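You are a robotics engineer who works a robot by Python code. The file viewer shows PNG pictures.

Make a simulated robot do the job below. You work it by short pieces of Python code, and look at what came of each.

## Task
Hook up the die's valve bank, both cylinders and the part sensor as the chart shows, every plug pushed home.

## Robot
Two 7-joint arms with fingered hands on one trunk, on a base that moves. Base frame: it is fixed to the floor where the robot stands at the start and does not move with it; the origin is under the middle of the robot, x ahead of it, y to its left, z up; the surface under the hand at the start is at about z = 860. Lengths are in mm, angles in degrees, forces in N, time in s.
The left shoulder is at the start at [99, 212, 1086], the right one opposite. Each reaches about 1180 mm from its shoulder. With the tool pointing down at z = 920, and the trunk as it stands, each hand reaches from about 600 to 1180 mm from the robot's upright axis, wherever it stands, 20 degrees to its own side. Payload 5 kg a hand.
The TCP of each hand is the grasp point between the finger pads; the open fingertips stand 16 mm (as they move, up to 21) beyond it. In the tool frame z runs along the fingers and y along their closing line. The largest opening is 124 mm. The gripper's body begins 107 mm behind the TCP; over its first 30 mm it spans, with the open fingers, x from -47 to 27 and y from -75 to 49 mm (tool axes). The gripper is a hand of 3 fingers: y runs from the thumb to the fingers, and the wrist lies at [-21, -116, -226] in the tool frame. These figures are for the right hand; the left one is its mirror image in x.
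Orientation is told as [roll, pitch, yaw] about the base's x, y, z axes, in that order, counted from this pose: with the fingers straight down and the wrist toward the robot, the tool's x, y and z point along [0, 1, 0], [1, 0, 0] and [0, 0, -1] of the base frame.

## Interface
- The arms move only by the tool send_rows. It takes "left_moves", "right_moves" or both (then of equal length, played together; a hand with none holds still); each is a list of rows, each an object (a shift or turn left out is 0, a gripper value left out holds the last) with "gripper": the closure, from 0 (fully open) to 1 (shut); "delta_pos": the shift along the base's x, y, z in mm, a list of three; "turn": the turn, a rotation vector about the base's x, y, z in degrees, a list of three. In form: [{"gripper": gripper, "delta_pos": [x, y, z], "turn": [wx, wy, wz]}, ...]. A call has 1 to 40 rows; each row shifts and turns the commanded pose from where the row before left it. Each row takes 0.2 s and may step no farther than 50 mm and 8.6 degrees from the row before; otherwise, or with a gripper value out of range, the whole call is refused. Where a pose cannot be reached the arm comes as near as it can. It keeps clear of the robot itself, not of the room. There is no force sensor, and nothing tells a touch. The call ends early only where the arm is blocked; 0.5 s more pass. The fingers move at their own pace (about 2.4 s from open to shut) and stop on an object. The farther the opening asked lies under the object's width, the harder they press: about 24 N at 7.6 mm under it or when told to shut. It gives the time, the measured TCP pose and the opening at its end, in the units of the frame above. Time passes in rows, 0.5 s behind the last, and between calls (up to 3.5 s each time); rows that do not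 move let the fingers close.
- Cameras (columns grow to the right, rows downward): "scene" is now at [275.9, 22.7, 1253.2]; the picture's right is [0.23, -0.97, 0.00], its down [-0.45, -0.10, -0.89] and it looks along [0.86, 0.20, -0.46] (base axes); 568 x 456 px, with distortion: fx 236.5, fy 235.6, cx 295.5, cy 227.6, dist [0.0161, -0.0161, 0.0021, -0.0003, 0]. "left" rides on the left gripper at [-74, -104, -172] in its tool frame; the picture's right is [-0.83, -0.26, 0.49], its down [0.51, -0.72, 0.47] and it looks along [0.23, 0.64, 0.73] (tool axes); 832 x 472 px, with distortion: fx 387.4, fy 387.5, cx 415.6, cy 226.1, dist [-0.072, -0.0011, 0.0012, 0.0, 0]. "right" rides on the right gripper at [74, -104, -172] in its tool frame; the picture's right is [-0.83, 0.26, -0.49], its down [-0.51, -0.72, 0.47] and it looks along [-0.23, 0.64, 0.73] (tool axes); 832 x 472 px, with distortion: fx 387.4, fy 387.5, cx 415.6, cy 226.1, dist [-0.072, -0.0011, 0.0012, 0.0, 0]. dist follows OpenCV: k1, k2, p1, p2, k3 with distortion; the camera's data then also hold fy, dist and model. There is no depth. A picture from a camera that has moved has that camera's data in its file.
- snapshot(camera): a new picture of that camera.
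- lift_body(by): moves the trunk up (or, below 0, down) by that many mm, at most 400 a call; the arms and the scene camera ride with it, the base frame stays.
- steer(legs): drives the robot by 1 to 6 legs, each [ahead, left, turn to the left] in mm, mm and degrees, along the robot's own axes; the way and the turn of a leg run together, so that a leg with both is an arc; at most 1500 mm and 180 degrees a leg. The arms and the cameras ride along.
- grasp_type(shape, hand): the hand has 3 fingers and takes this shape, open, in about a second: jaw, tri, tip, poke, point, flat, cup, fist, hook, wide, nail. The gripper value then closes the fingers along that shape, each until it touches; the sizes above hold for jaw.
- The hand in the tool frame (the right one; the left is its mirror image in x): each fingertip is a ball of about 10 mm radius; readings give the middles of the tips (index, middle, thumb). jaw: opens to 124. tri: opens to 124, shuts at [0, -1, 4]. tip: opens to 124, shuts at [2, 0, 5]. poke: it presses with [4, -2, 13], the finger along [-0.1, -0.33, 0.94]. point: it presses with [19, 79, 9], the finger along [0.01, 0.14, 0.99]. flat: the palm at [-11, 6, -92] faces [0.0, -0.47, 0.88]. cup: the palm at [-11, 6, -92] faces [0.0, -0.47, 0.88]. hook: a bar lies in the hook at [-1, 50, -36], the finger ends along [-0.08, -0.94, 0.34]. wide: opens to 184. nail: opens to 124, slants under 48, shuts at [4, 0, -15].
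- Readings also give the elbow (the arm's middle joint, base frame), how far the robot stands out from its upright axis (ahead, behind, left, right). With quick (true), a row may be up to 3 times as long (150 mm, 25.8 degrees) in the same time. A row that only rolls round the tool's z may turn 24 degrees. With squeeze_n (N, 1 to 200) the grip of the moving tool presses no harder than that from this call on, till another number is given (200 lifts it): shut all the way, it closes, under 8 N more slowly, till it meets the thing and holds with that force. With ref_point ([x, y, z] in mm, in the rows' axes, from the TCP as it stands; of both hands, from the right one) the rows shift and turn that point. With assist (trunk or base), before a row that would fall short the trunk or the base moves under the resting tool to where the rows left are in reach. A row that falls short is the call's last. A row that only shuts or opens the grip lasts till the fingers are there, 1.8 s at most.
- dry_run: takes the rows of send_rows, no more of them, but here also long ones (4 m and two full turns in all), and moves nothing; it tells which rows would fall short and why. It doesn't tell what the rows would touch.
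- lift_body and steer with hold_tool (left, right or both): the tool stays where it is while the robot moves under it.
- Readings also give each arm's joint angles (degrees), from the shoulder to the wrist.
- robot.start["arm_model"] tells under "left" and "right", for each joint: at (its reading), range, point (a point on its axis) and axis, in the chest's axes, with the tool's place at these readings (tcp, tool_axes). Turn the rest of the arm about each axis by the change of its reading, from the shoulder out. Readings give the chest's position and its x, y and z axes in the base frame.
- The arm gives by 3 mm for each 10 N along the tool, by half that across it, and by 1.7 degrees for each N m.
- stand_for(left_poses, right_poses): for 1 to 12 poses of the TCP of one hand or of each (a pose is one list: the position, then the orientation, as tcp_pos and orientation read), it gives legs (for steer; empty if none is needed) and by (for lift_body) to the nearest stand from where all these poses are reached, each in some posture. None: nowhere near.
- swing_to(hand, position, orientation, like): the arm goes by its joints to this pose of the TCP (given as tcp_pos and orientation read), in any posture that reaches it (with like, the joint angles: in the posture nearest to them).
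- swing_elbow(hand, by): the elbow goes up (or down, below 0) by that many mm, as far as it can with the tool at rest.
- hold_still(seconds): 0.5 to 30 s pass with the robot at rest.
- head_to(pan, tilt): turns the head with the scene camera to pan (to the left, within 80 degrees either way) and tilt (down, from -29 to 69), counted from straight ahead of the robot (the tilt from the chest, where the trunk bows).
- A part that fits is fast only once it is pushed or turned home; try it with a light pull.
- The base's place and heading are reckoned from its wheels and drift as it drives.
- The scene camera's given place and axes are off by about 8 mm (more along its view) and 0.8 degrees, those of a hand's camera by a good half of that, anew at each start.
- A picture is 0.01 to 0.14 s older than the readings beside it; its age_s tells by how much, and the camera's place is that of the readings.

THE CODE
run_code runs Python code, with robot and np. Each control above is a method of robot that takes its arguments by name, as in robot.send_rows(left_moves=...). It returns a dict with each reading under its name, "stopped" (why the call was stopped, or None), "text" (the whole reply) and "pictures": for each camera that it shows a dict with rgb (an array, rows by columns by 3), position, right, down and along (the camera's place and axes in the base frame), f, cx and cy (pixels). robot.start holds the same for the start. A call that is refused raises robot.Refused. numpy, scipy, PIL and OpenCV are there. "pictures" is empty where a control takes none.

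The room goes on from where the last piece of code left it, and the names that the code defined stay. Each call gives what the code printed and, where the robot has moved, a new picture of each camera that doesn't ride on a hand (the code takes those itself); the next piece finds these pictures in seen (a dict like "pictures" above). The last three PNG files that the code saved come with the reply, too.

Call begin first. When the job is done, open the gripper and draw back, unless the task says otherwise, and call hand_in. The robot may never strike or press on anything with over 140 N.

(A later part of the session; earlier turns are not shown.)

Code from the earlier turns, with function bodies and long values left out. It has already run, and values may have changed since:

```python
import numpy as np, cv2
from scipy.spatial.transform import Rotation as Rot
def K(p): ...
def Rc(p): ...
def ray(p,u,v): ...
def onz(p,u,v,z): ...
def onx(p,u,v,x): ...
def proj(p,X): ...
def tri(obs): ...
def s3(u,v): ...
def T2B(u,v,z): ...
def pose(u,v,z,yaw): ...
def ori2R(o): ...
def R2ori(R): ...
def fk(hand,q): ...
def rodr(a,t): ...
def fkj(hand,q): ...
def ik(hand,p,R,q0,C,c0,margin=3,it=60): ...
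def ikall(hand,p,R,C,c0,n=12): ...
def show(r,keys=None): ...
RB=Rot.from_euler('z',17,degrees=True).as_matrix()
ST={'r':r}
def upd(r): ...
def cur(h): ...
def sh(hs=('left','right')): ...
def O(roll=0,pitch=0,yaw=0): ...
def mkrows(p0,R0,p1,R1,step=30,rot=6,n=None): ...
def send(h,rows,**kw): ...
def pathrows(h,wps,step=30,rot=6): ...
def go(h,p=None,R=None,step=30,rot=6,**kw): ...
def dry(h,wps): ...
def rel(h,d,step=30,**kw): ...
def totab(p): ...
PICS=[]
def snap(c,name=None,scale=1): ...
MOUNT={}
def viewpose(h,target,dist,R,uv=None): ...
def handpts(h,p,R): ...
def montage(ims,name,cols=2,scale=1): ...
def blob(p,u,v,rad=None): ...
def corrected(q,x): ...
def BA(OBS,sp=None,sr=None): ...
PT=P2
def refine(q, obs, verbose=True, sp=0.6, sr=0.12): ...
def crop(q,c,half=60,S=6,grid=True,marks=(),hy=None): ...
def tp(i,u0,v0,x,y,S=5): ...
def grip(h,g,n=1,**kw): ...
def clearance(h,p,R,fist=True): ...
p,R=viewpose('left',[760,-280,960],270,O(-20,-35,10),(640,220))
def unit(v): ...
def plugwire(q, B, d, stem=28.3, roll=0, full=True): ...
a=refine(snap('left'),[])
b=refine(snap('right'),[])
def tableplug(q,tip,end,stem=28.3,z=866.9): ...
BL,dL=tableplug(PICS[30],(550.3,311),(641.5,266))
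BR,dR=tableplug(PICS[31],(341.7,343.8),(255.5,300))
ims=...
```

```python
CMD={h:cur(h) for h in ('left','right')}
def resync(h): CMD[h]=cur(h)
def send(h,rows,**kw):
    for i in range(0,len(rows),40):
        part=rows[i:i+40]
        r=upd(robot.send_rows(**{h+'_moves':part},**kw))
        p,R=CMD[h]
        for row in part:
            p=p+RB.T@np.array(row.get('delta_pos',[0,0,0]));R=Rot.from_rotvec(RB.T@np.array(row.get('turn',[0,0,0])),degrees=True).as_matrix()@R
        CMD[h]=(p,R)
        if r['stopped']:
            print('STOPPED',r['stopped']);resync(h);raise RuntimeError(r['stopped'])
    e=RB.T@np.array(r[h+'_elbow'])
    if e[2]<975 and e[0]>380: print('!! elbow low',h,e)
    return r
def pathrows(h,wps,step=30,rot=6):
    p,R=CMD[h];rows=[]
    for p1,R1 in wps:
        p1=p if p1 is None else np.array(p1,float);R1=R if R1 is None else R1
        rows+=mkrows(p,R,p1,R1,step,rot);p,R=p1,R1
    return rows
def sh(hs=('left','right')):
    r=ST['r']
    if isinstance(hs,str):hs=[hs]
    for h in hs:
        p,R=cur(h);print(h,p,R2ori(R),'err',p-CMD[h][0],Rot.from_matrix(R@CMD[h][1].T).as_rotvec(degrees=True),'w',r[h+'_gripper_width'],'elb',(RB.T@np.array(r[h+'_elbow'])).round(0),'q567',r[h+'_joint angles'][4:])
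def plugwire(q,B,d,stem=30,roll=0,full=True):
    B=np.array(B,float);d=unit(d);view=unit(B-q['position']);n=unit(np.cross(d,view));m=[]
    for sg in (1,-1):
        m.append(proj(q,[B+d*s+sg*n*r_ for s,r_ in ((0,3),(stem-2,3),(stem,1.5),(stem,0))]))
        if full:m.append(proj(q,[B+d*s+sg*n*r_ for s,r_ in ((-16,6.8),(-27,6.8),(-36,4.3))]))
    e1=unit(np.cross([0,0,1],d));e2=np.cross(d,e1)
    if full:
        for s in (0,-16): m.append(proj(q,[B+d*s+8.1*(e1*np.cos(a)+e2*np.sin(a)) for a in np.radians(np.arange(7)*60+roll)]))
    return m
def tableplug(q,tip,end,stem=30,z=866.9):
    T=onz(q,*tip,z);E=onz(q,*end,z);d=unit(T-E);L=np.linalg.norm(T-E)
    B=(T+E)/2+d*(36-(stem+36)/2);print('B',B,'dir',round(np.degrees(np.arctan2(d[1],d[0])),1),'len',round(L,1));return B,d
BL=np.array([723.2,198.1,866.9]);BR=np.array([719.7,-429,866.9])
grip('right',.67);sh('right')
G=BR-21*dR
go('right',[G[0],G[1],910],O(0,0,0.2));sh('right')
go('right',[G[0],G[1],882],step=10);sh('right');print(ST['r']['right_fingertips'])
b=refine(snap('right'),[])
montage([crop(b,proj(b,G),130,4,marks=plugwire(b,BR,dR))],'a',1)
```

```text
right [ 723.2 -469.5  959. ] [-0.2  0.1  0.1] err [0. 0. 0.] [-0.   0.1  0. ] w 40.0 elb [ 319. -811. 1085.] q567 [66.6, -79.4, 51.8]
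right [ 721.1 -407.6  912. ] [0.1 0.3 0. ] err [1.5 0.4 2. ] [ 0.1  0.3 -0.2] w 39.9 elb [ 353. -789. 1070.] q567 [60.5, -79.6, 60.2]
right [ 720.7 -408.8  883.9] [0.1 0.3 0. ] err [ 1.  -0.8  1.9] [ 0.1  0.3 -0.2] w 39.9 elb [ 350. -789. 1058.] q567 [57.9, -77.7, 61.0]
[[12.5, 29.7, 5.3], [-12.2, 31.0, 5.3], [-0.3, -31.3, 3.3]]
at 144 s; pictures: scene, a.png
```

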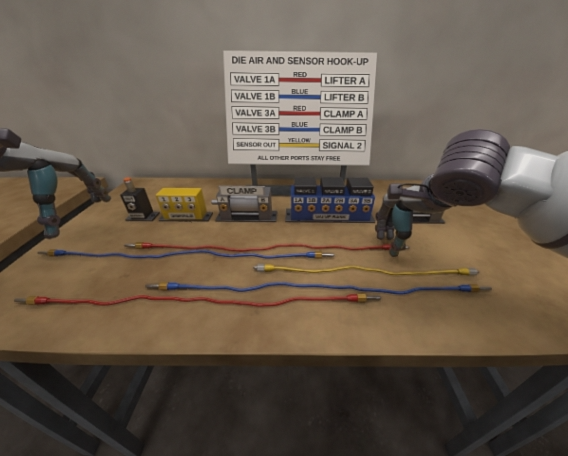

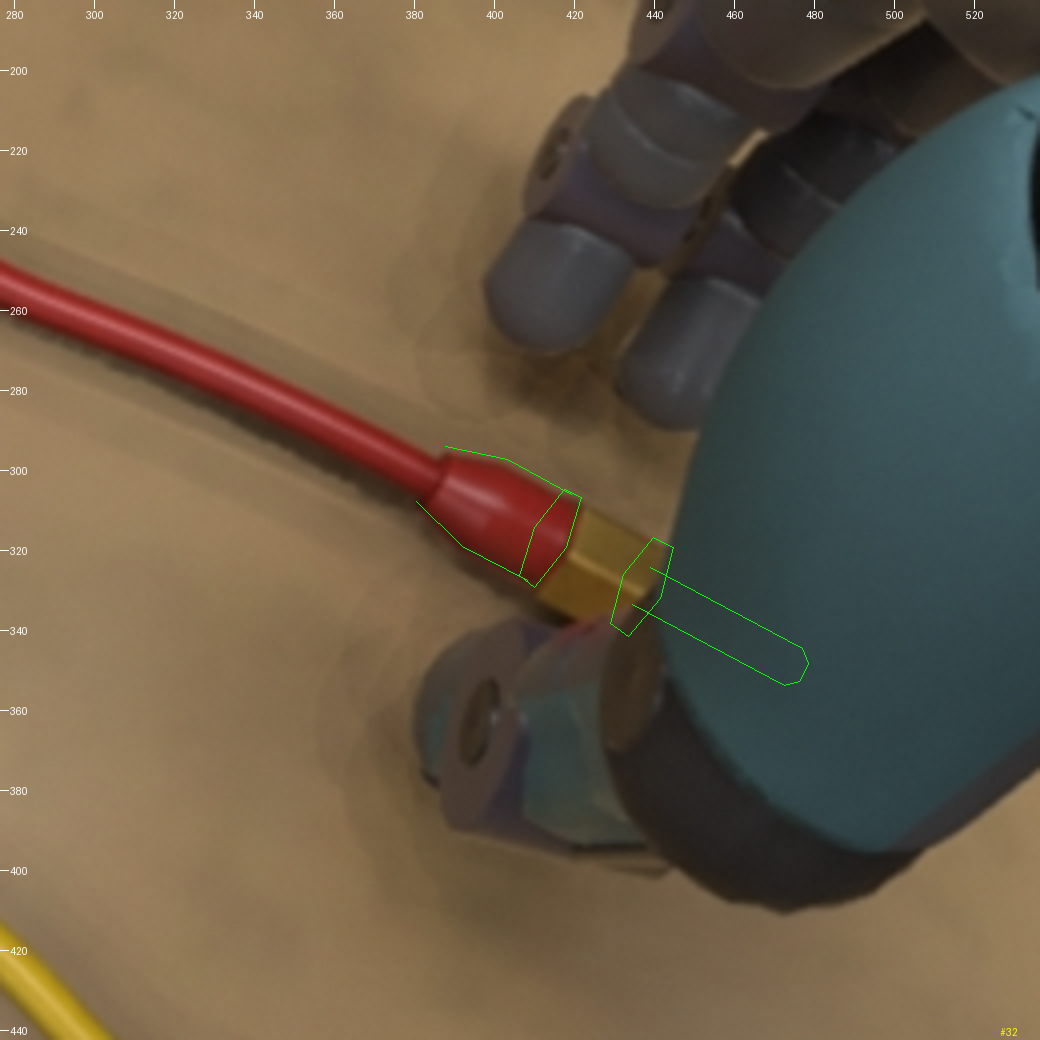

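```python
def absorb(h,k=1.0):
    p,R=cur(h);pc,Rc_=CMD[h];w=Rot.from_matrix(R@Rc_.T).as_rotvec()
    CMD[h]=(pc+k*(p-pc),Rot.from_rotvec(k*w).as_matrix()@Rc_)
absorb('right',.9)
go('right',[G[0],G[1]-1,874.8],O(0,0,0.2),step=4);sh('right')
r=grip('right',1,2,squeeze_n=6);sh('right');print(r['right_fingertips'])
b1=refine(snap('right'),[])
r=grip('right',1,2,squeeze_n=200);sh('right');print(r['right_fingertips'])
b2=refine(snap('right'),[])
r=rel('right',[0,0,24],step=8);sh('right');print(r['right_fingertips'])
b3=refine(snap('right'),[])
montage([crop(b,(410,300),80,5,hy=70) for b in (b1,b2,b3)],'a',2)
```

```text
right [ 719.5 -408.1  877.1] [ 0.3 -0.2 -0.1] err [-0.1  0.9  2.3] [ 0.3 -0.2 -0.3] w 39.9 elb [ 346. -790. 1058.] q567 [56.6, -76.9, 61.5]
right [ 719.1 -408.3  878.4] [0.3 0.  0. ] err [-0.5  0.7  3.6] [ 0.3  0.  -0.2] w 15.4 elb [ 348. -792. 1057.] q567 [57.0, -77.1, 61.3]
[[11.9, 16.1, 4.5], [-12.5, 15.7, 5.1], [-0.9, -24.4, 5.1]]
right [ 719.5 -408.3  877.9] [ 0.3 -0.1  0. ] err [-0.2  0.7  3.1] [ 0.3 -0.1 -0.2] w 6.5 elb [ 348. -791. 1055.] q567 [56.8, -77.0, 61.4]
[[12.2, 11.3, 4.9], [-12.0, 10.6, 3.7], [0.0, -18.9, 3.6]]
right [ 720.4 -408.   899.2] [ 0.2 -0.3 -0.1] err [0.8 1.  0.4] [ 0.2 -0.3 -0.3] w 6.8 elb [ 350. -795. 1065.] q567 [58.9, -78.3, 60.9]
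[[12.2, 11.3, 4.9], [-11.9, 11.2, 5.4], [0.6, -18.0, 3.8]]
at 150 s; pictures: scene, a.png
```

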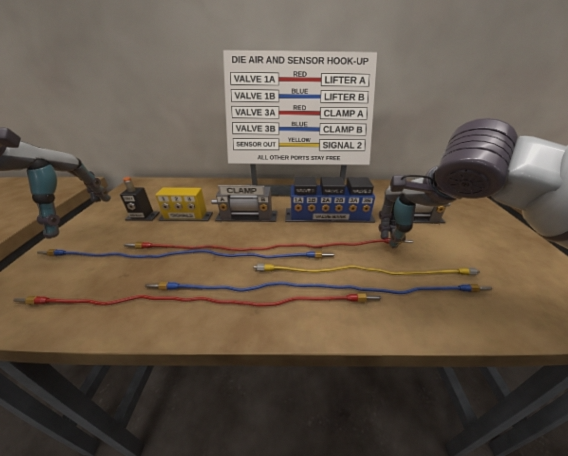

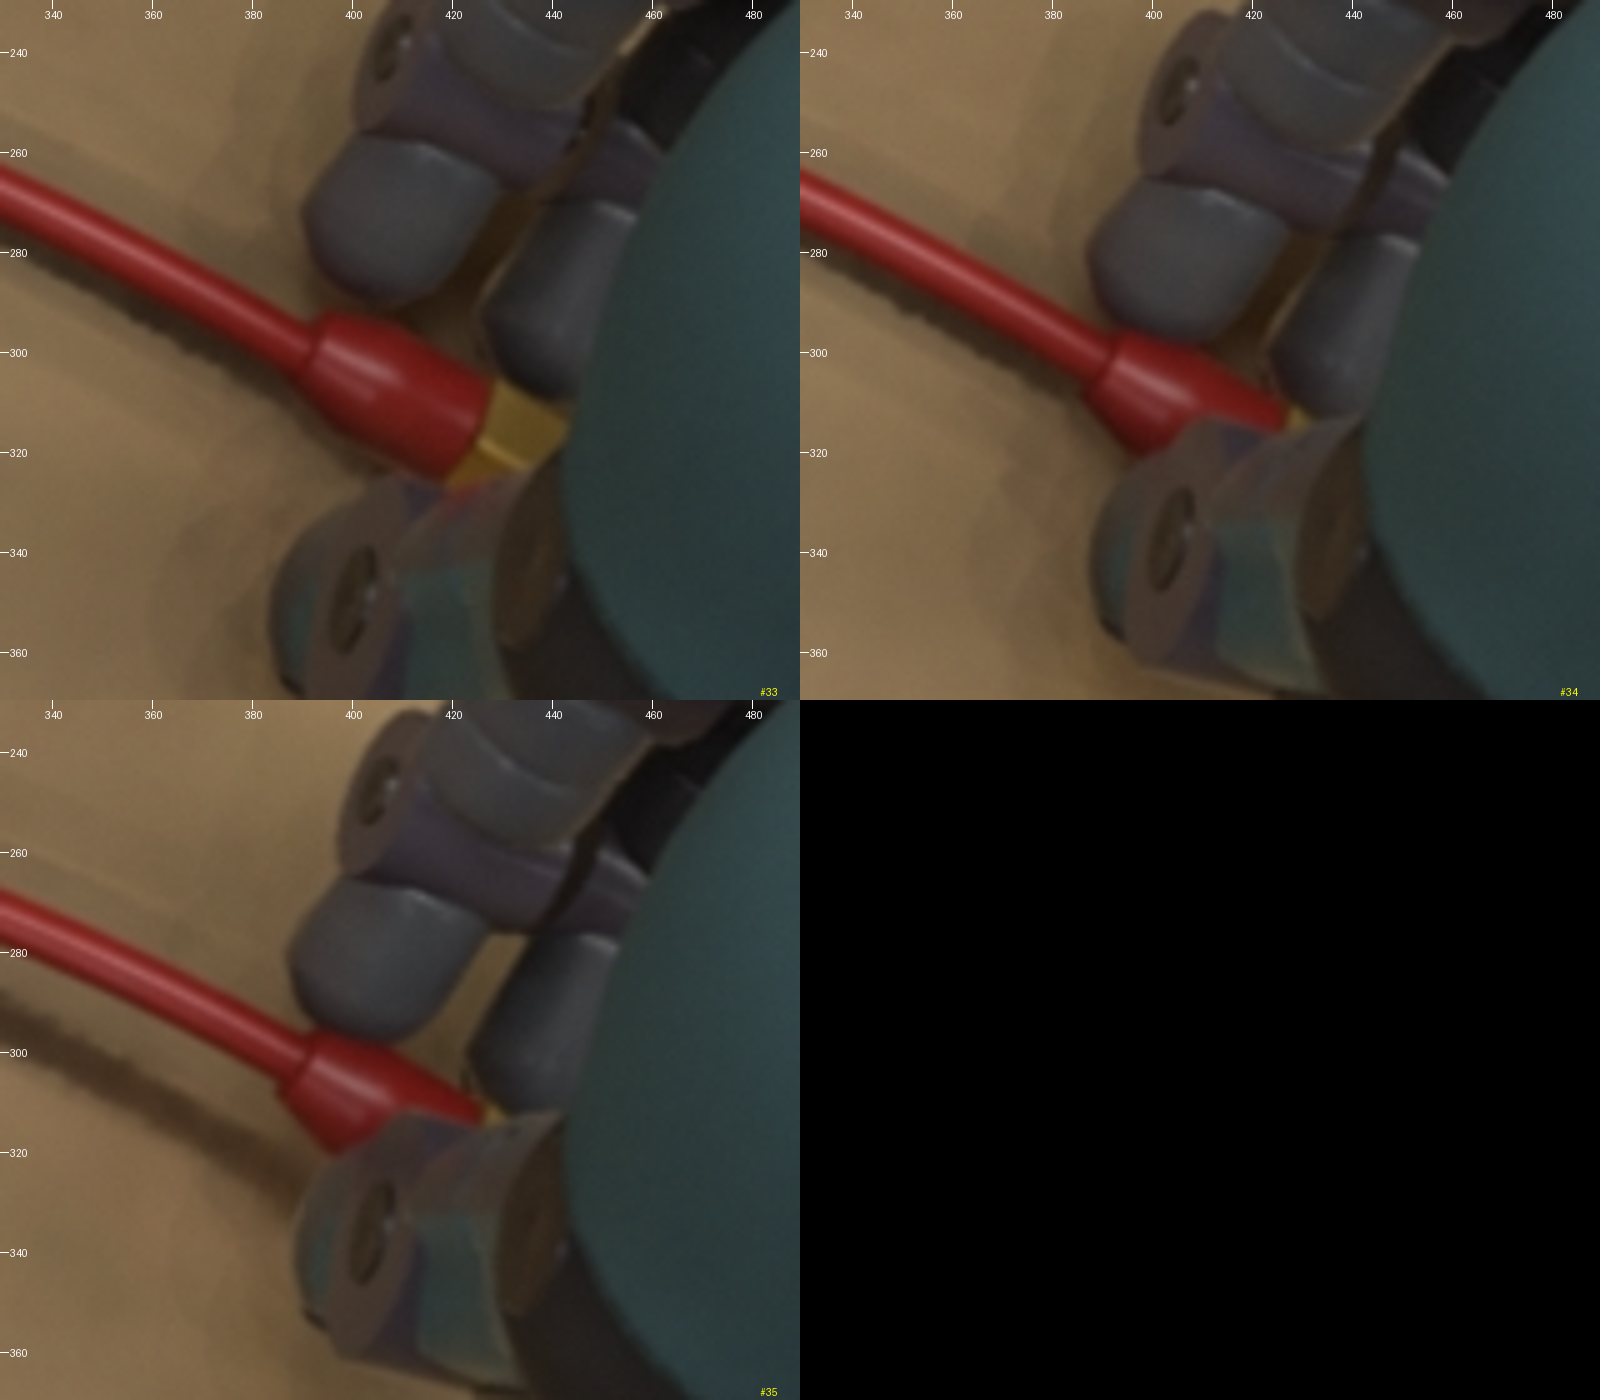

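```python
def plan(h,p,R,fist=True):
    r=ST['r'];C=RB.T@np.array(r['chest axes']).T;c0=RB.T@np.array(r['chest position'])
    q,e=ik(h,p,R,r[h+'_joint angles'],C,c0,margin=1)
    return e,C@fkj(h,q)[3][3]+c0,q
def cand(h,target,dist,R,uv):
    p,R=viewpose(h,target,dist,R,uv);cam=p+R@MOUNT[h][0];d=unit(np.array(target)-cam);e,el,q=plan(h,p,R)
    print(R2ori(R),'tcp',p,'az/el',np.degrees([np.arctan2(d[1],d[0]),np.arcsin(-d[2])]),'clr',clearance(h,p,R),'ik',round(e),el.round(0))
    return p,R
go('right',[735,-440,930],O(0,0,45),step=15);go('right',[752,-468,921],O(0,0,90),step=15);sh('right');print(ST['r']['right_fingertips'])
go('left',[700,150,1010],O(-10,-15,0));upd(robot.grasp_type(shape='fist',hand='left'))
for o in [(-20,-25,-45),(-20,-35,-30),(-20,-35,-15),(-10,-10,-30),(-20,0,-30),(-30,-45,-30),(0,-35,-30)]:
    for dist in (290,):
        cand('left',[800,-468,909],dist,O(*o),(620,260))
```

```text
right [ 752.1 -468.2  919.5] [ 0.1 -0.4 90. ] err [ 0.1 -0.2 -1.5] [0.4 0.1 0. ] w 0.1 elb [ 383. -765. 1050.] q567 [115.7, -83.7, -58.3]
[[11.8, 3.9, 4.0], [-12.5, 3.0, 3.5], [0.4, -4.5, 2.0]]
[-20. -25. -45.] tcp [ 879.6 -348.9  949.1] az/el [-78.   34.7] clr [ 86.3 -22.   38.3] ik 0 [540. 193. 999.]
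[-20. -35. -30.] tcp [ 840.4 -329.1  943.6] az/el [-59.9  26.2] clr [ 74.2 -17.6  83.1] ik 0 [507. 249. 962.]
[-20. -35. -15.] tcp [ 803.1 -323.4  943.6] az/el [-44.9  26.2] clr [ 74.2   9.9 122.3] ik 0 [505. 241. 946.]
[-10. -10. -30.] tcp [ 847.1 -345.1  978.2] az/el [-59.5  52.5] clr [125.8  16.1  76.2] ik 0 [ 557.  163. 1046.]
[-20.   0. -30.] tcp [ 863.  -342.2  957.1] az/el [-79.3  53.9] clr [105.3  -4.7  38.7] ik 0 [ 561.  144. 1039.]
[-30. -45. -30.] tcp [ 854.1 -329.9  919.3] az/el [-66.7  13.6] clr [ 41.1 -31.3  74.7] ik 0 [491. 258. 932.]
[  0. -35. -30.] tcp [ 805.5 -337.8  980.6] az/el [-39.7  31.8] clr [112.9  30.9 139.8] ik 0 [532. 215. 998.]
at 160 s; pictures: scene
```

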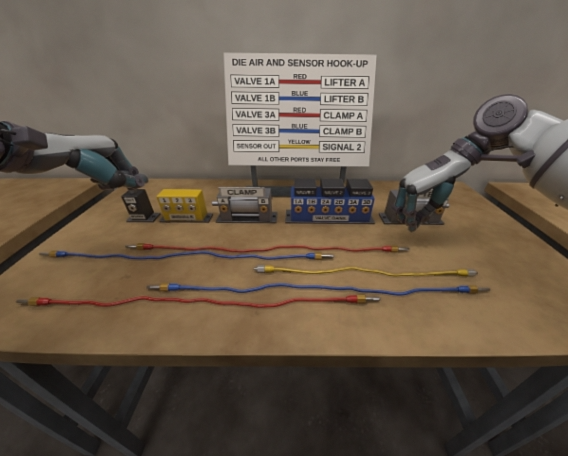

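```python
go('right',[735,-470,965],O(0,0,70));go('right',[715,-470,960],O(0,0,0));upd(robot.grasp_type(shape='nail',hand='right'));r=grip('right',.76);sh('right');print(r['right_fingertips'])
b=refine(snap('right','b'),[])
montage([crop(b,proj(b,[725,-420,867]),80,6,hy=60)],'a',1)
```

```text
right [ 715.7 -468.   958.9] [ 0.3 -0.2 -0.1] err [ 0.7  2.  -1.1] [ 0.3 -0.2 -0.1] w 30.9 elb [ 310. -813. 1082.] q567 [66.8, -79.4, 52.7]
[[3.0, 24.4, -15.4], [-13.5, -3.7, -57.2], [3.5, -25.7, -17.1]]
at 168 s; pictures: scene, b.png, a.png
```

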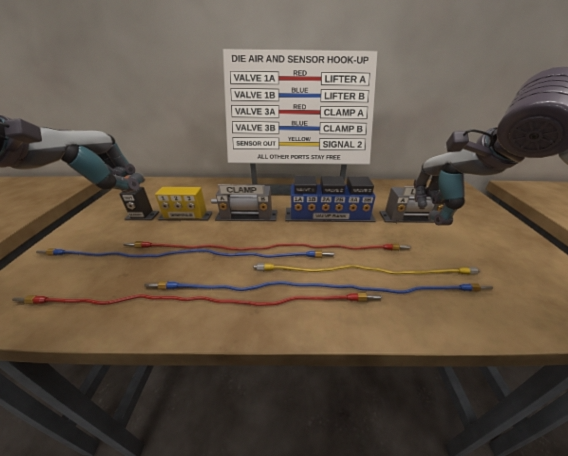

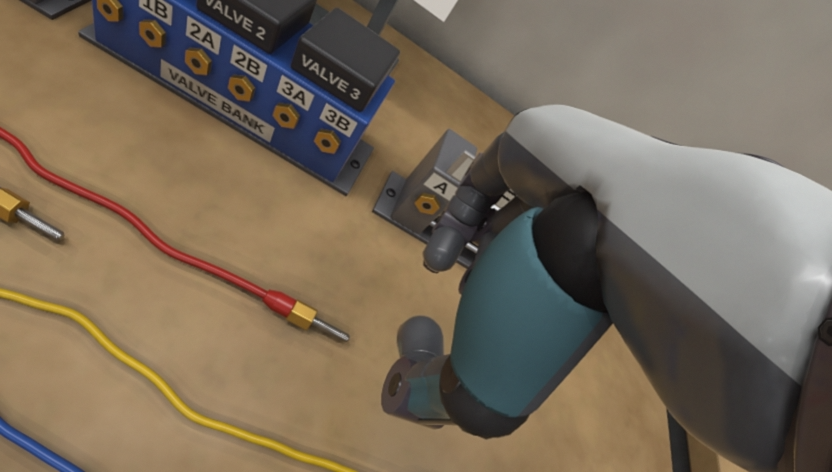

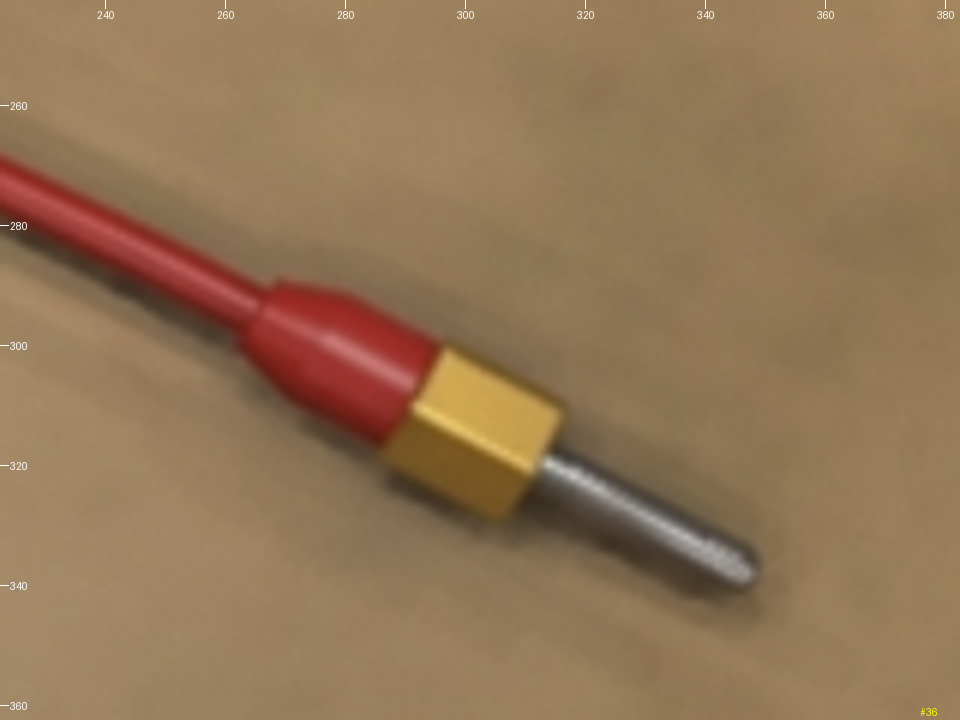

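```python
USED=set()
def autoref(q,verbose=True,skip=()):
    refine(q,[]);obs=[];nm=[]
    H,W=q['rgb'].shape[:2]
    for n,X in PT.items():
        if n in USED or n in skip:continue
        c=(X-q['position'])@Rc(q)
        if c[2]<80 or abs(c[0]/c[2])>1.25 or abs(c[1]/c[2])>.8:continue
        u,v=proj(q,X)
        if not(8<u<W-8 and 8<v<H-8):continue
        ring=proj(q,[X+[0,3.5*np.cos(a),3.5*np.sin(a)] for a in np.arange(12)*np.pi/6])
        re=np.sqrt(abs(cv2.contourArea(ring.astype(np.float32)))/np.pi)
        if re<1.8:continue
        a,b,r_=blob(q,u,v)
        if np.hypot(a-u,b-v)>3.5 or not .7<r_/re<1.4:continue
        ring2=proj(q,[X+[0,7*np.cos(t),7*np.sin(t)] for t in np.arange(12)*np.pi/6])+[a-u,b-v]
        ring2=np.clip(np.round(ring2).astype(int),0,[W-1,H-1]);col=q['rgb'][ring2[:,1],ring2[:,0]].astype(float)
        cen=float(q['rgb'][int(round(b)),int(round(a)),0])
        if np.sort(col[:,0])[1]<cen*1.5+8:continue
        obs.append((X,a,b));nm.append(n)
    if obs: refine(q,obs,verbose)
    if verbose:print('  ports',nm)
    q['ports']=nm
    return q
autoref(b)
BR,dR=tableplug(b,(349.5,337.8),(265.3,294.8))
G=BR-11*dR
yaw=np.degrees(np.arctan2(dR[1],dR[0]))+90
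Rg=O(0,0,yaw);off=Rg@np.array([3.3,-.6,0])
go('right',[G[0]-off[0],G[1]-off[1],890],Rg);sh('right')
go('right',[G[0]-off[0],G[1]-off[1],866],step=8);sh('right');print(ST['r']['right_fingertips'])
b=autoref(snap('right'))
montage([crop(b,proj(b,G),100,4,marks=plugwire(b,BR,dR))],'a',1)
```

```text
pic 36 n 6 corr [-0.1, -0.11, -0.24, 0.03, -0.03, 0.0] maxres 0.02
  ports ['1B', '2A', '2B', '3A', '3B', 'LA']
B [ 717.6 -430.4  866.9] dir -90.1 len 65.9
right [ 717.3 -420.9  888.6] [ 0.3 -0.2 -0.1] err [-0.9  1.8 -1.4] [ 0.3 -0.2  0. ] w 30.8 elb [ 339. -795. 1062.] q567 [58.8, -77.1, 60.2]
right [ 718.9 -422.8  866.3] [ 0.3 -0.2 -0.1] err [ 0.7 -0.1  0.3] [ 0.3 -0.2  0. ] w 30.8 elb [ 339. -797. 1055.] q567 [56.5, -75.1, 60.8]
[[3.0, 24.4, -15.4], [-13.5, -3.7, -57.2], [3.5, -25.7, -17.1]]
pic 37 n 3 corr [-0.77, -0.22, 0.05, 0.03, -0.14, 0.0] maxres 0.05
  ports ['2B', '3A', '3B']
at 170 s; pictures: scene, a.png
```

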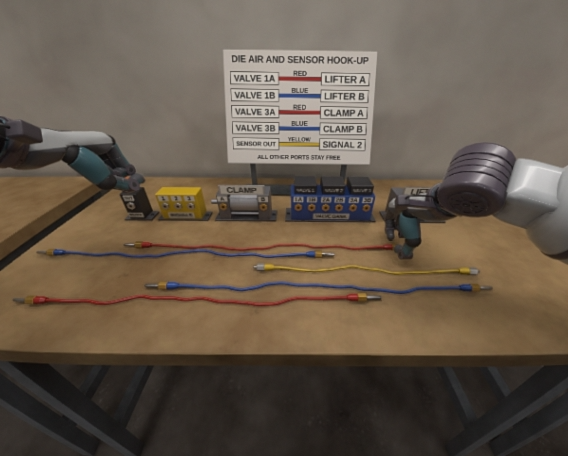

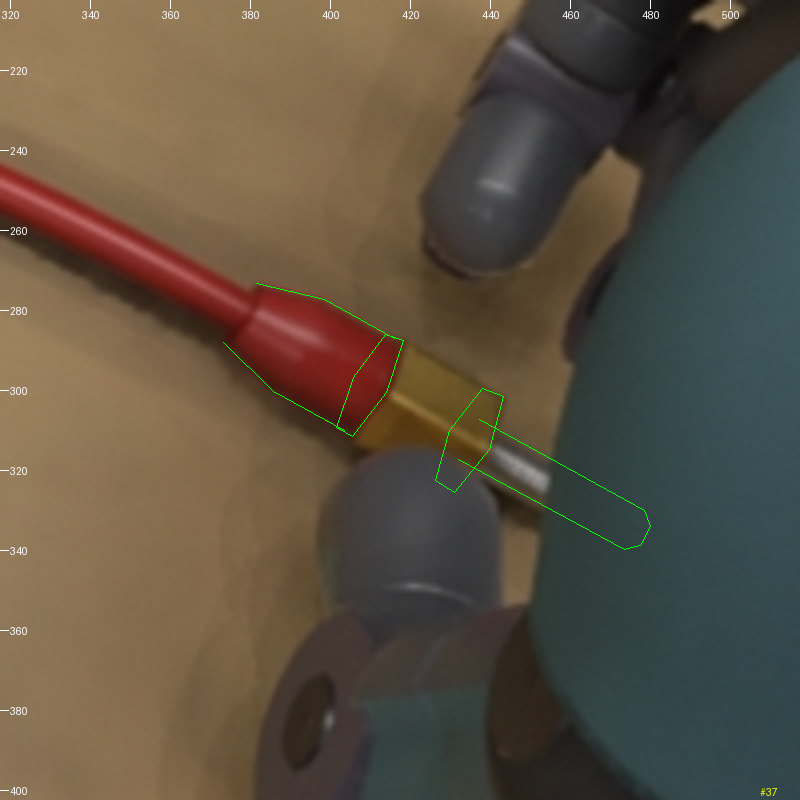

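```python
for z in (860,857,855):
    p=CMD['right'][0].copy();p[2]=z;go('right',p,step=3);sh('right')
r=grip('right',1,2,squeeze_n=5);sh('right');print(r['right_fingertips'])
b1=snap('right')
r=grip('right',1,1);sh('right');print(r['right_fingertips'])
b2=snap('right')
montage([crop(b,(420,290),80,5,hy=70) for b in (b1,b2)],'a',2)
```

```text
right [ 719.2 -422.   858.6] [ 0.3 -0.2 -0.1] err [ 1.1  0.6 -1.4] [ 0.3 -0.2  0. ] w 30.8 elb [ 336. -797. 1048.] q567 [55.9, -74.7, 61.0]
right [ 718.7 -421.7  855.5] [ 0.3 -0.2 -0.1] err [ 0.5  1.  -1.5] [ 0.3 -0.2  0. ] w 30.8 elb [ 338. -797. 1050.] q567 [55.5, -74.5, 61.2]
right [ 720.2 -422.2  854.3] [ 0.3 -0.2 -0.1] err [ 2.   0.4 -0.7] [ 0.3 -0.2  0. ] w 31.0 elb [ 335. -796. 1053.] q567 [55.3, -74.4, 61.3]
right [ 720.  -422.   854.1] [ 0.3 -0.2 -0.1] err [ 1.8  0.6 -0.9] [ 0.3 -0.2  0. ] w 10.8 elb [ 335. -796. 1053.] q567 [55.3, -74.4, 61.3]
[[6.5, 13.6, -14.4], [-12.9, -3.4, -65.8], [3.3, -19.3, -17.2]]
right [ 720.  -422.   854.2] [ 0.3 -0.2 -0.1] err [ 1.8  0.6 -0.8] [ 0.3 -0.2  0. ] w 10.7 elb [ 335. -796. 1053.] q567 [55.3, -74.4, 61.3]
[[6.5, 13.6, -14.4], [-12.9, -3.6, -69.6], [3.3, -19.3, -17.2]]
at 175 s; pictures: scene, a.png
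```

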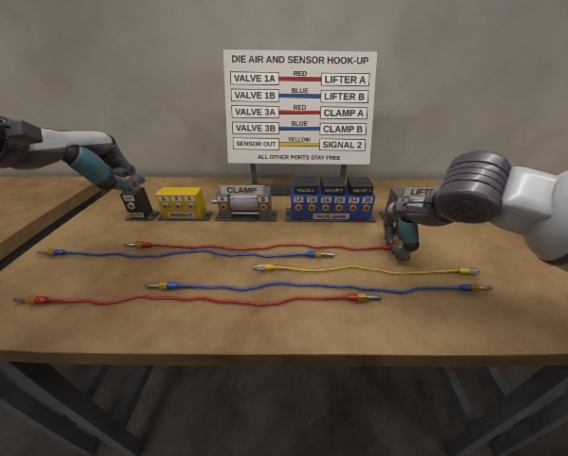

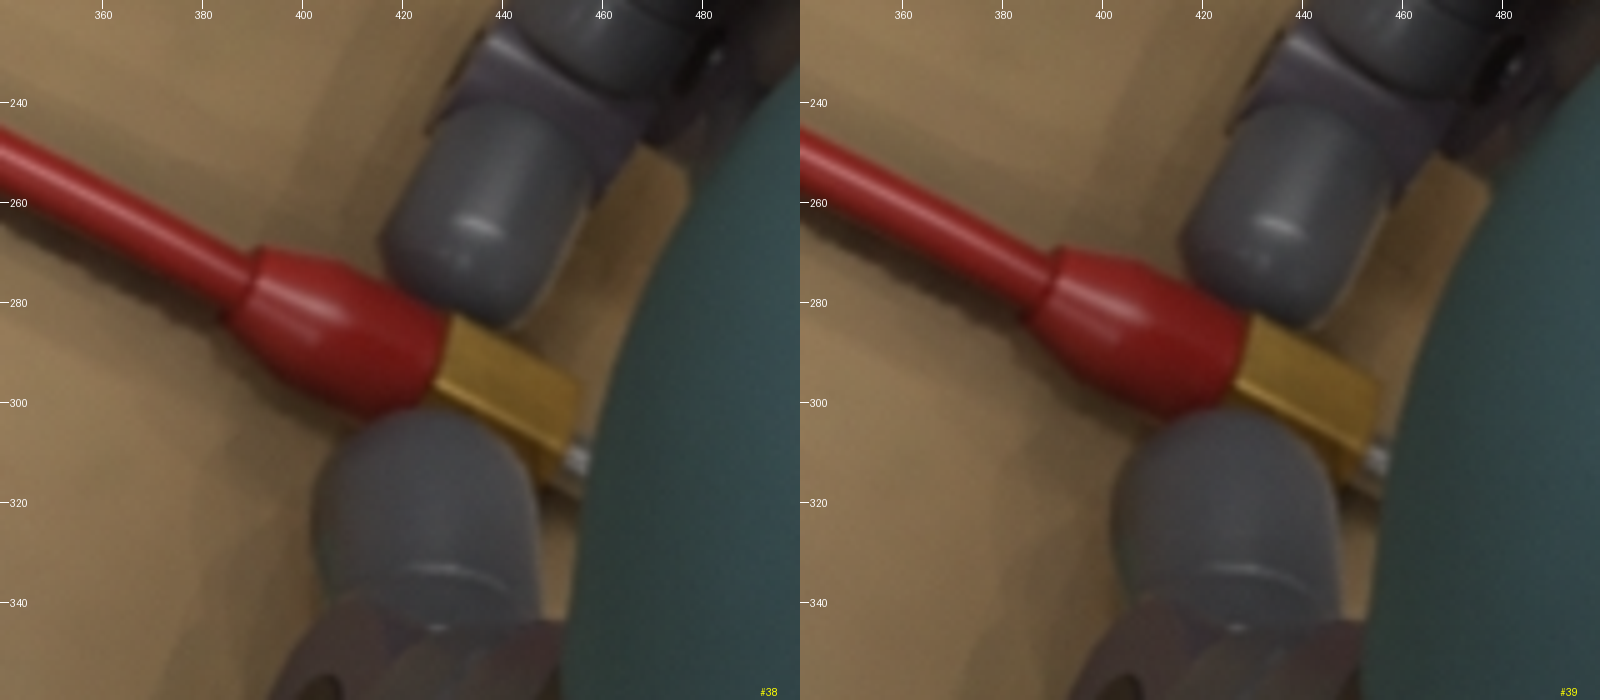

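```python
r=rel('right',[0,0,32],step=8);sh('right');print(r['right_fingertips'])
b1=snap('right')
r=grip('right',1,2,squeeze_n=14);sh('right');print(r['right_fingertips'])
b2=snap('right')
r=upd(robot.hold_still(seconds=4));sh('right');print(r['right_fingertips'])
b3=snap('right')
montage([crop(b,(420,290),80,5,hy=60) for b in (b1,b2,b3)],'a',2)
```

```text
right [ 718.5 -421.2  885. ] [ 0.3 -0.2 -0.1] err [ 0.3  1.5 -2. ] [ 0.3 -0.2  0. ] w 7.5 elb [ 338. -797. 1060.] q567 [58.2, -76.9, 60.0]
[[5.6, 12.1, -13.5], [-12.9, -3.6, -69.6], [3.6, -16.2, -15.6]]
right [ 718.7 -421.2  885.2] [ 0.3 -0.2 -0.1] err [ 0.6  1.4 -1.8] [ 0.3 -0.2  0. ] w 5.7 elb [ 342. -796. 1059.] q567 [58.2, -76.9, 60.0]
[[5.6, 12.1, -13.5], [-13.0, -2.7, -70.0], [2.4, -15.6, -15.6]]
right [ 718.6 -421.2  885.2] [ 0.3 -0.2 -0.1] err [ 0.5  1.4 -1.8] [ 0.3 -0.2  0. ] w 5.7 elb [ 342. -796. 1059.] q567 [58.2, -76.9, 60.0]
[[5.6, 12.1, -13.5], [-12.9, -2.6, -70.2], [2.4, -15.6, -15.6]]
at 181 s; pictures: scene, a.png
```

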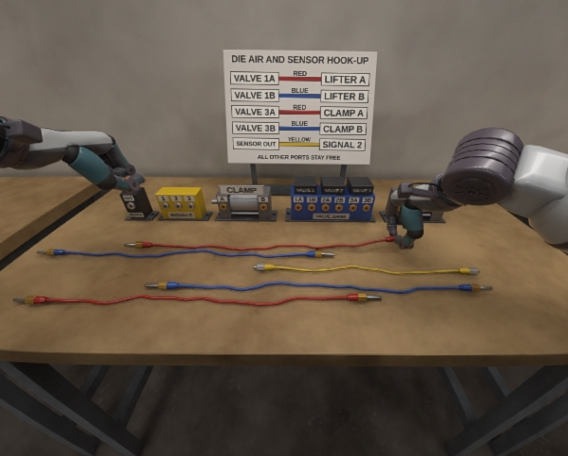

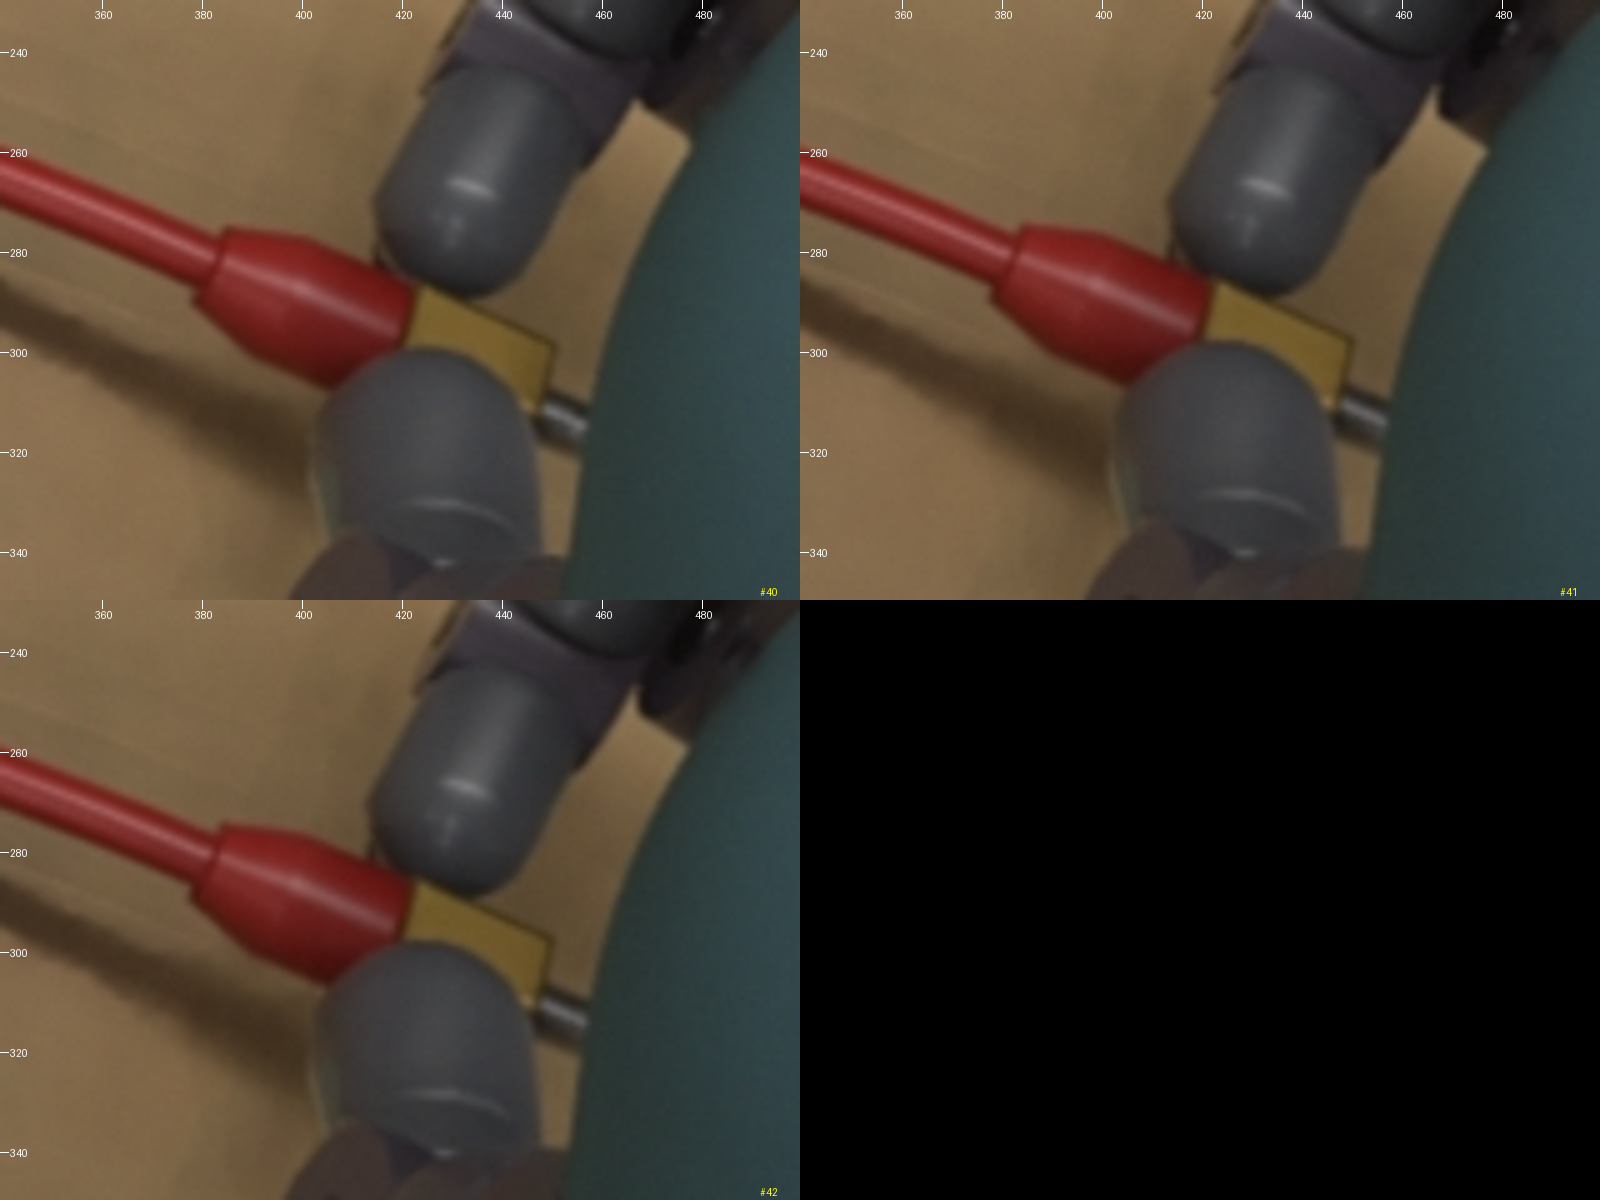

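```python
p,R=cand('left',[718,-420,897],260,O(-20,-25,-45),(620,300))
p2,R2=cand('left',[718,-420,897],280,O(-10,-40,-45),(620,300))
dry('left',[([720,-100,1030],R),(p,R)])
```

```text
[-20. -25. -45.] tcp [ 804.5 -339.1  938.5] az/el [-77.6  39.9] clr [ 75.8  -4.3 102.9] ik 0 [522. 242. 990.]
[-10. -40. -45.] tcp [ 774.  -312.6  963.4] az/el [-62.4  29.8] clr [ 91.8  42.5 157.5] ik 0 [489. 295. 975.]
every row is in reach
left fingertips at the last pose, as now bent (base frame): [[846.0, -59.0, 997.0], [857.0, -42.0, 990.0], [866.0, -108.0, 976.0]]
at 181 s; pictures: scene
```

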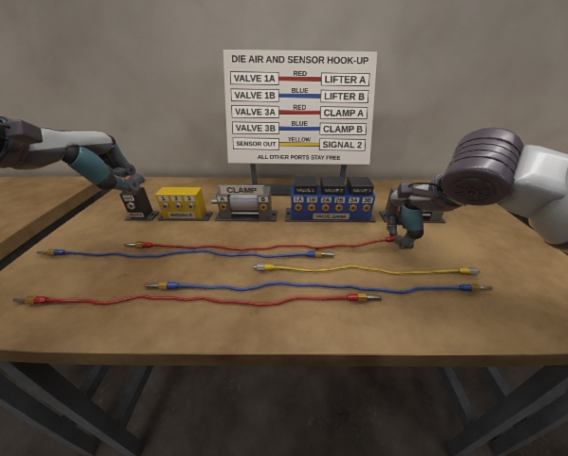

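```python
rel('right',[0,0,20],step=8)
p2,R2=cand('left',[718,-420,917],280,O(-10,-42,-50),(620,300))
resync('left')
go('left',[720,-100,1030],R2);go('left',p2,R2);sh()
a=autoref(snap('left','b',1.5));b=snap('right')
montage([crop(a,proj(a,[718,-420,917]),80,6,hy=60),crop(b,(420,290),80,6,hy=60)],'a',2)
```

```text
[-10. -42. -50.] tcp [ 781.7 -316.2  982.1] az/el [-67.   27.9] clr [109.   44.7 157.5] ik 0 [494. 297. 994.]
!! elbow low left [489.5 280.1 949.6]
left [ 784.7 -318.7  982.1] [ -9.7 -41.8 -50.1] err [ 3.1 -2.5 -0. ] [ 0.3 -0.   0.1] w 0.1 elb [489. 280. 950.] q567 [56.0, -29.0, 27.4]
right [ 718.8 -422.5  907.1] [ 0.3 -0.2 -0.1] err [0.6 0.1 0.1] [ 0.3 -0.2  0. ] w 5.7 elb [ 339. -796. 1067.] q567 [60.4, -77.8, 59.6]
pic 43 n 4 corr [0.86, -0.33, 0.43, 0.03, -0.01, -0.09] maxres 0.09
  ports ['2B', '3A', '3B', 'LA']
at 186 s; pictures: scene, b.png, a.png
```

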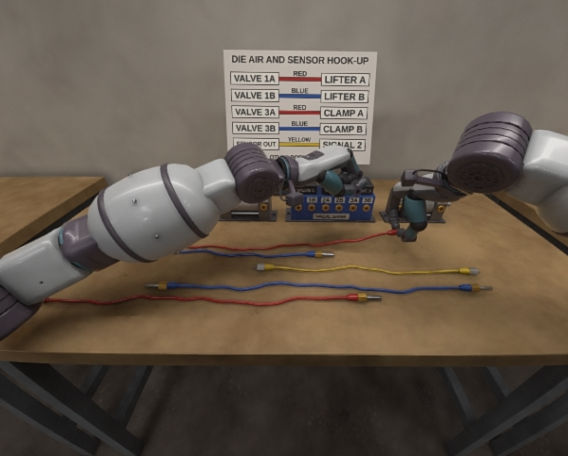

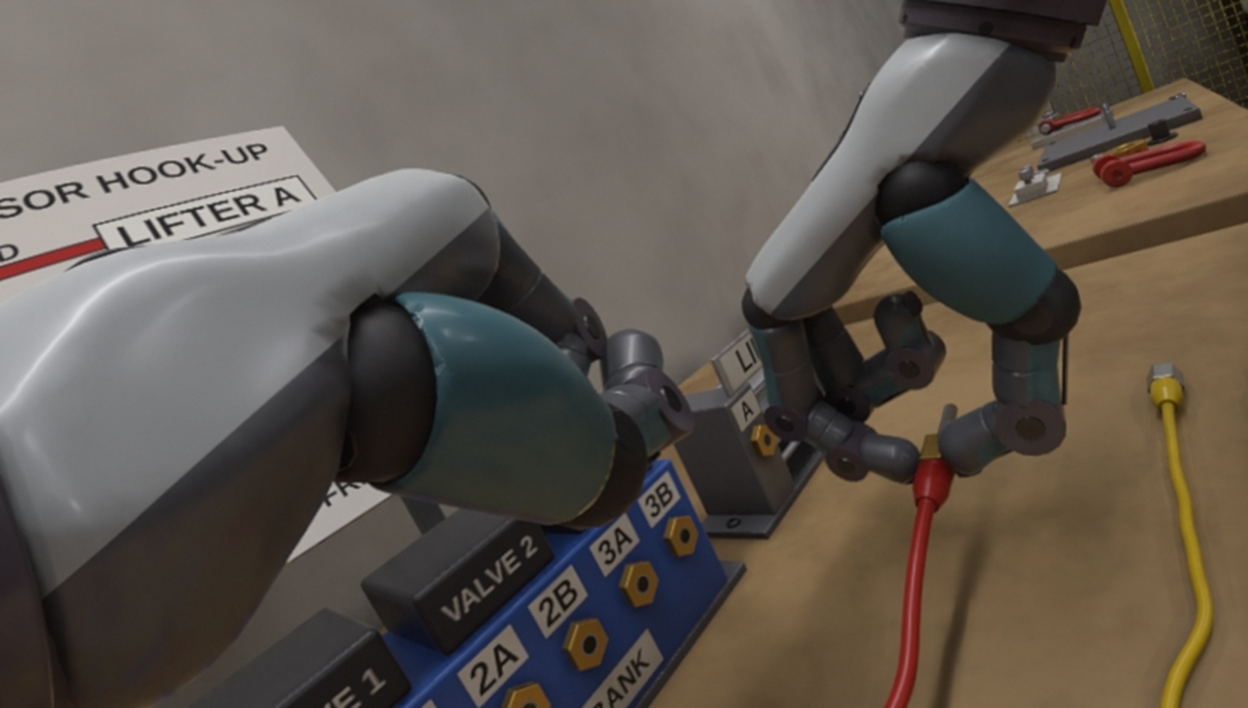

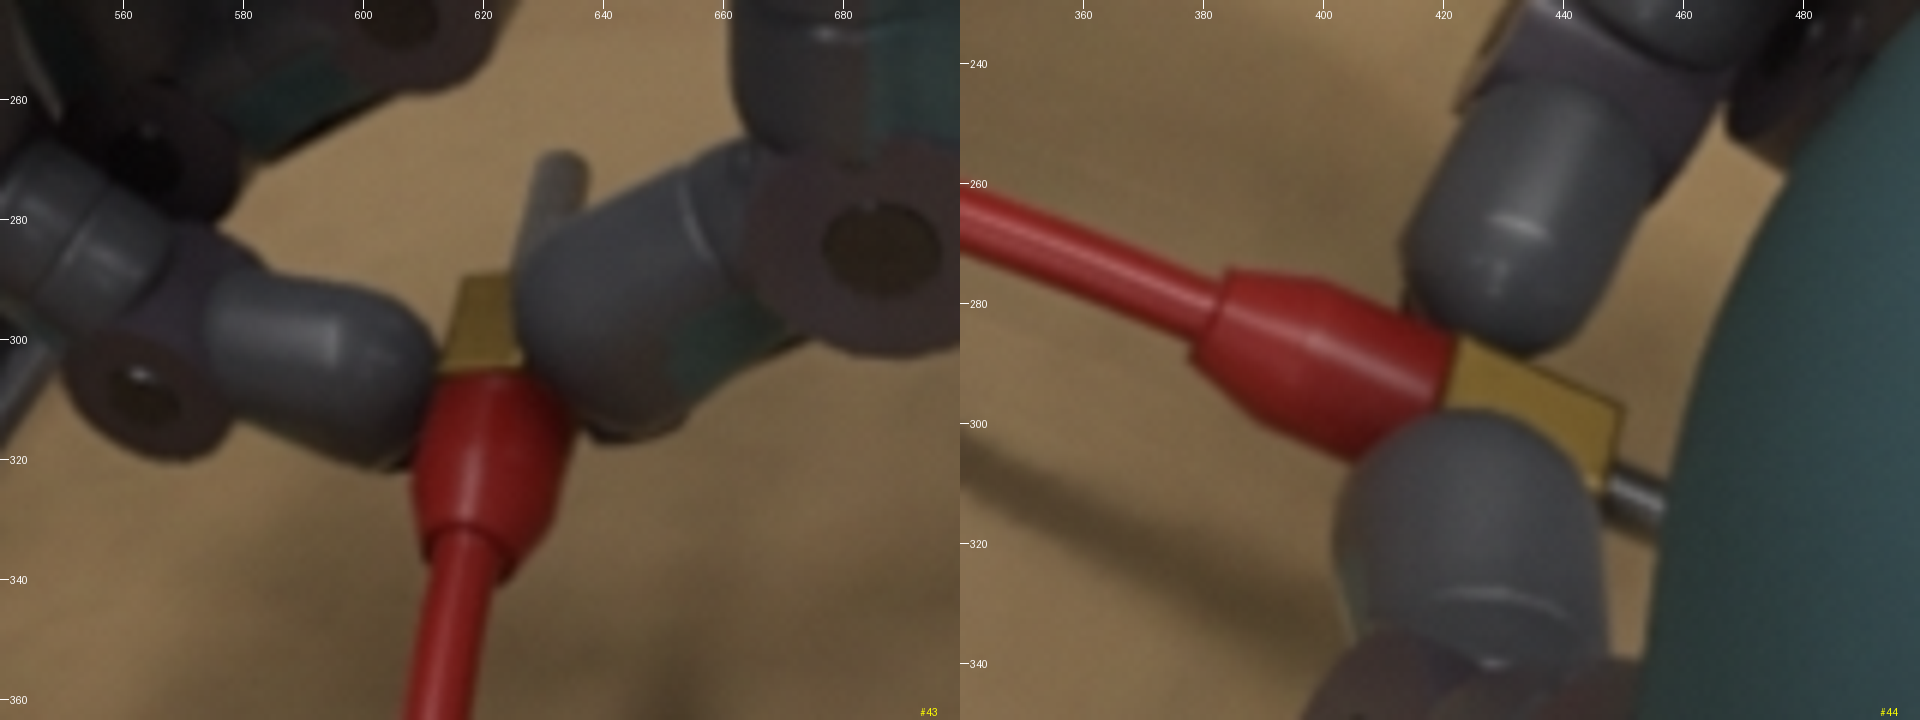

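```python
def elbow(h,zmin=1060):
    e=ST['r'][h+'_elbow'][2]
    if e<zmin-15: upd(robot.swing_elbow(hand=h,by=float(zmin-e)))
elbow('left',1080);absorb('left',.8);sh()
rel('left',[-10,50,20])
go('right',[745,-450,903],O(0,0,45),step=10,rot=4);go('right',[765,-467,899],O(0,0,90),step=10,rot=4);sh();print(ST['r']['right_fingertips'])
b=autoref(snap('right','b',1.5))
for o in [(0,-35,-30),(5,-45,-35),(0,-45,-45),(10,-15,-30),(5,-5,-25),(0,-10,-15)]:
    cand('left',[800,-468,909],300,O(*o),(620,300))
```

```text
left [ 784.8 -318.6  982.4] [ -9.9 -41.9 -50.1] err [ 0.6 -0.5  0.1] [ 0.  0. -0.] w 0.1 elb [ 499.  302. 1082.] q567 [35.1, -15.1, 62.9]
right [ 718.8 -422.4  907.1] [ 0.3 -0.2 -0.1] err [0.6 0.2 0.1] [ 0.3 -0.2  0. ] w 5.8 elb [ 342. -796. 1068.] q567 [60.5, -77.9, 59.6]
left [ 772.6 -266.9 1002.9] [ -9.8 -42.  -50.1] err [-1.5  1.2  0.6] [-0.  -0.1  0.1] w 0.1 elb [ 469.  348. 1112.] q567 [40.0, -12.0, 61.0]
right [ 765.7 -466.5  898.7] [ 0.  -0.4 90. ] err [ 0.7  0.5 -0.3] [ 0.4 -0.   0. ] w 6.1 elb [ 390. -760. 1046.] q567 [116.1, -82.0, -60.3]
[[5.6, 12.1, -13.5], [-12.9, -2.6, -71.1], [2.4, -15.6, -15.6]]
  ports []
[  0. -35. -30.] tcp [ 801.8 -350.3 1005.7] az/el [-36.9  36.3] clr [138.   54.2 153.3] ik 0 [ 544.  215. 1084.]
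[  5. -45. -35.] tcp [ 788.3 -346.7 1000.3] az/el [-35.9  26.6] clr [125.3  58.8 167.5] ik 0 [ 533.  227. 1007.]
[  0. -45. -45.] tcp [ 820.9 -343.6  994.3] az/el [-51.2  26.4] clr [119.4  26.5 132.4] ik 0 [ 520.  257. 1018.]
[ 10. -15. -30.] tcp [ 819.3 -384.7 1035. ] az/el [-22.9  56.4] clr [179.9  76.6 137.5] ik 0 [ 539.  108. 1260.]
[  5.  -5. -25.] tcp [ 837.4 -383.2 1029.9] az/el [-27.   66.6] clr [180.4  70.5 106.9] ik 0 [ 529.   75. 1291.]
[ -0. -10. -15.] tcp [ 816.  -365.8 1020.8] az/el [-26.5  61. ] clr [169.   62.5 125.1] ik 0 [ 547.  119. 1233.]
at 195 s; pictures: scene, b.png
```

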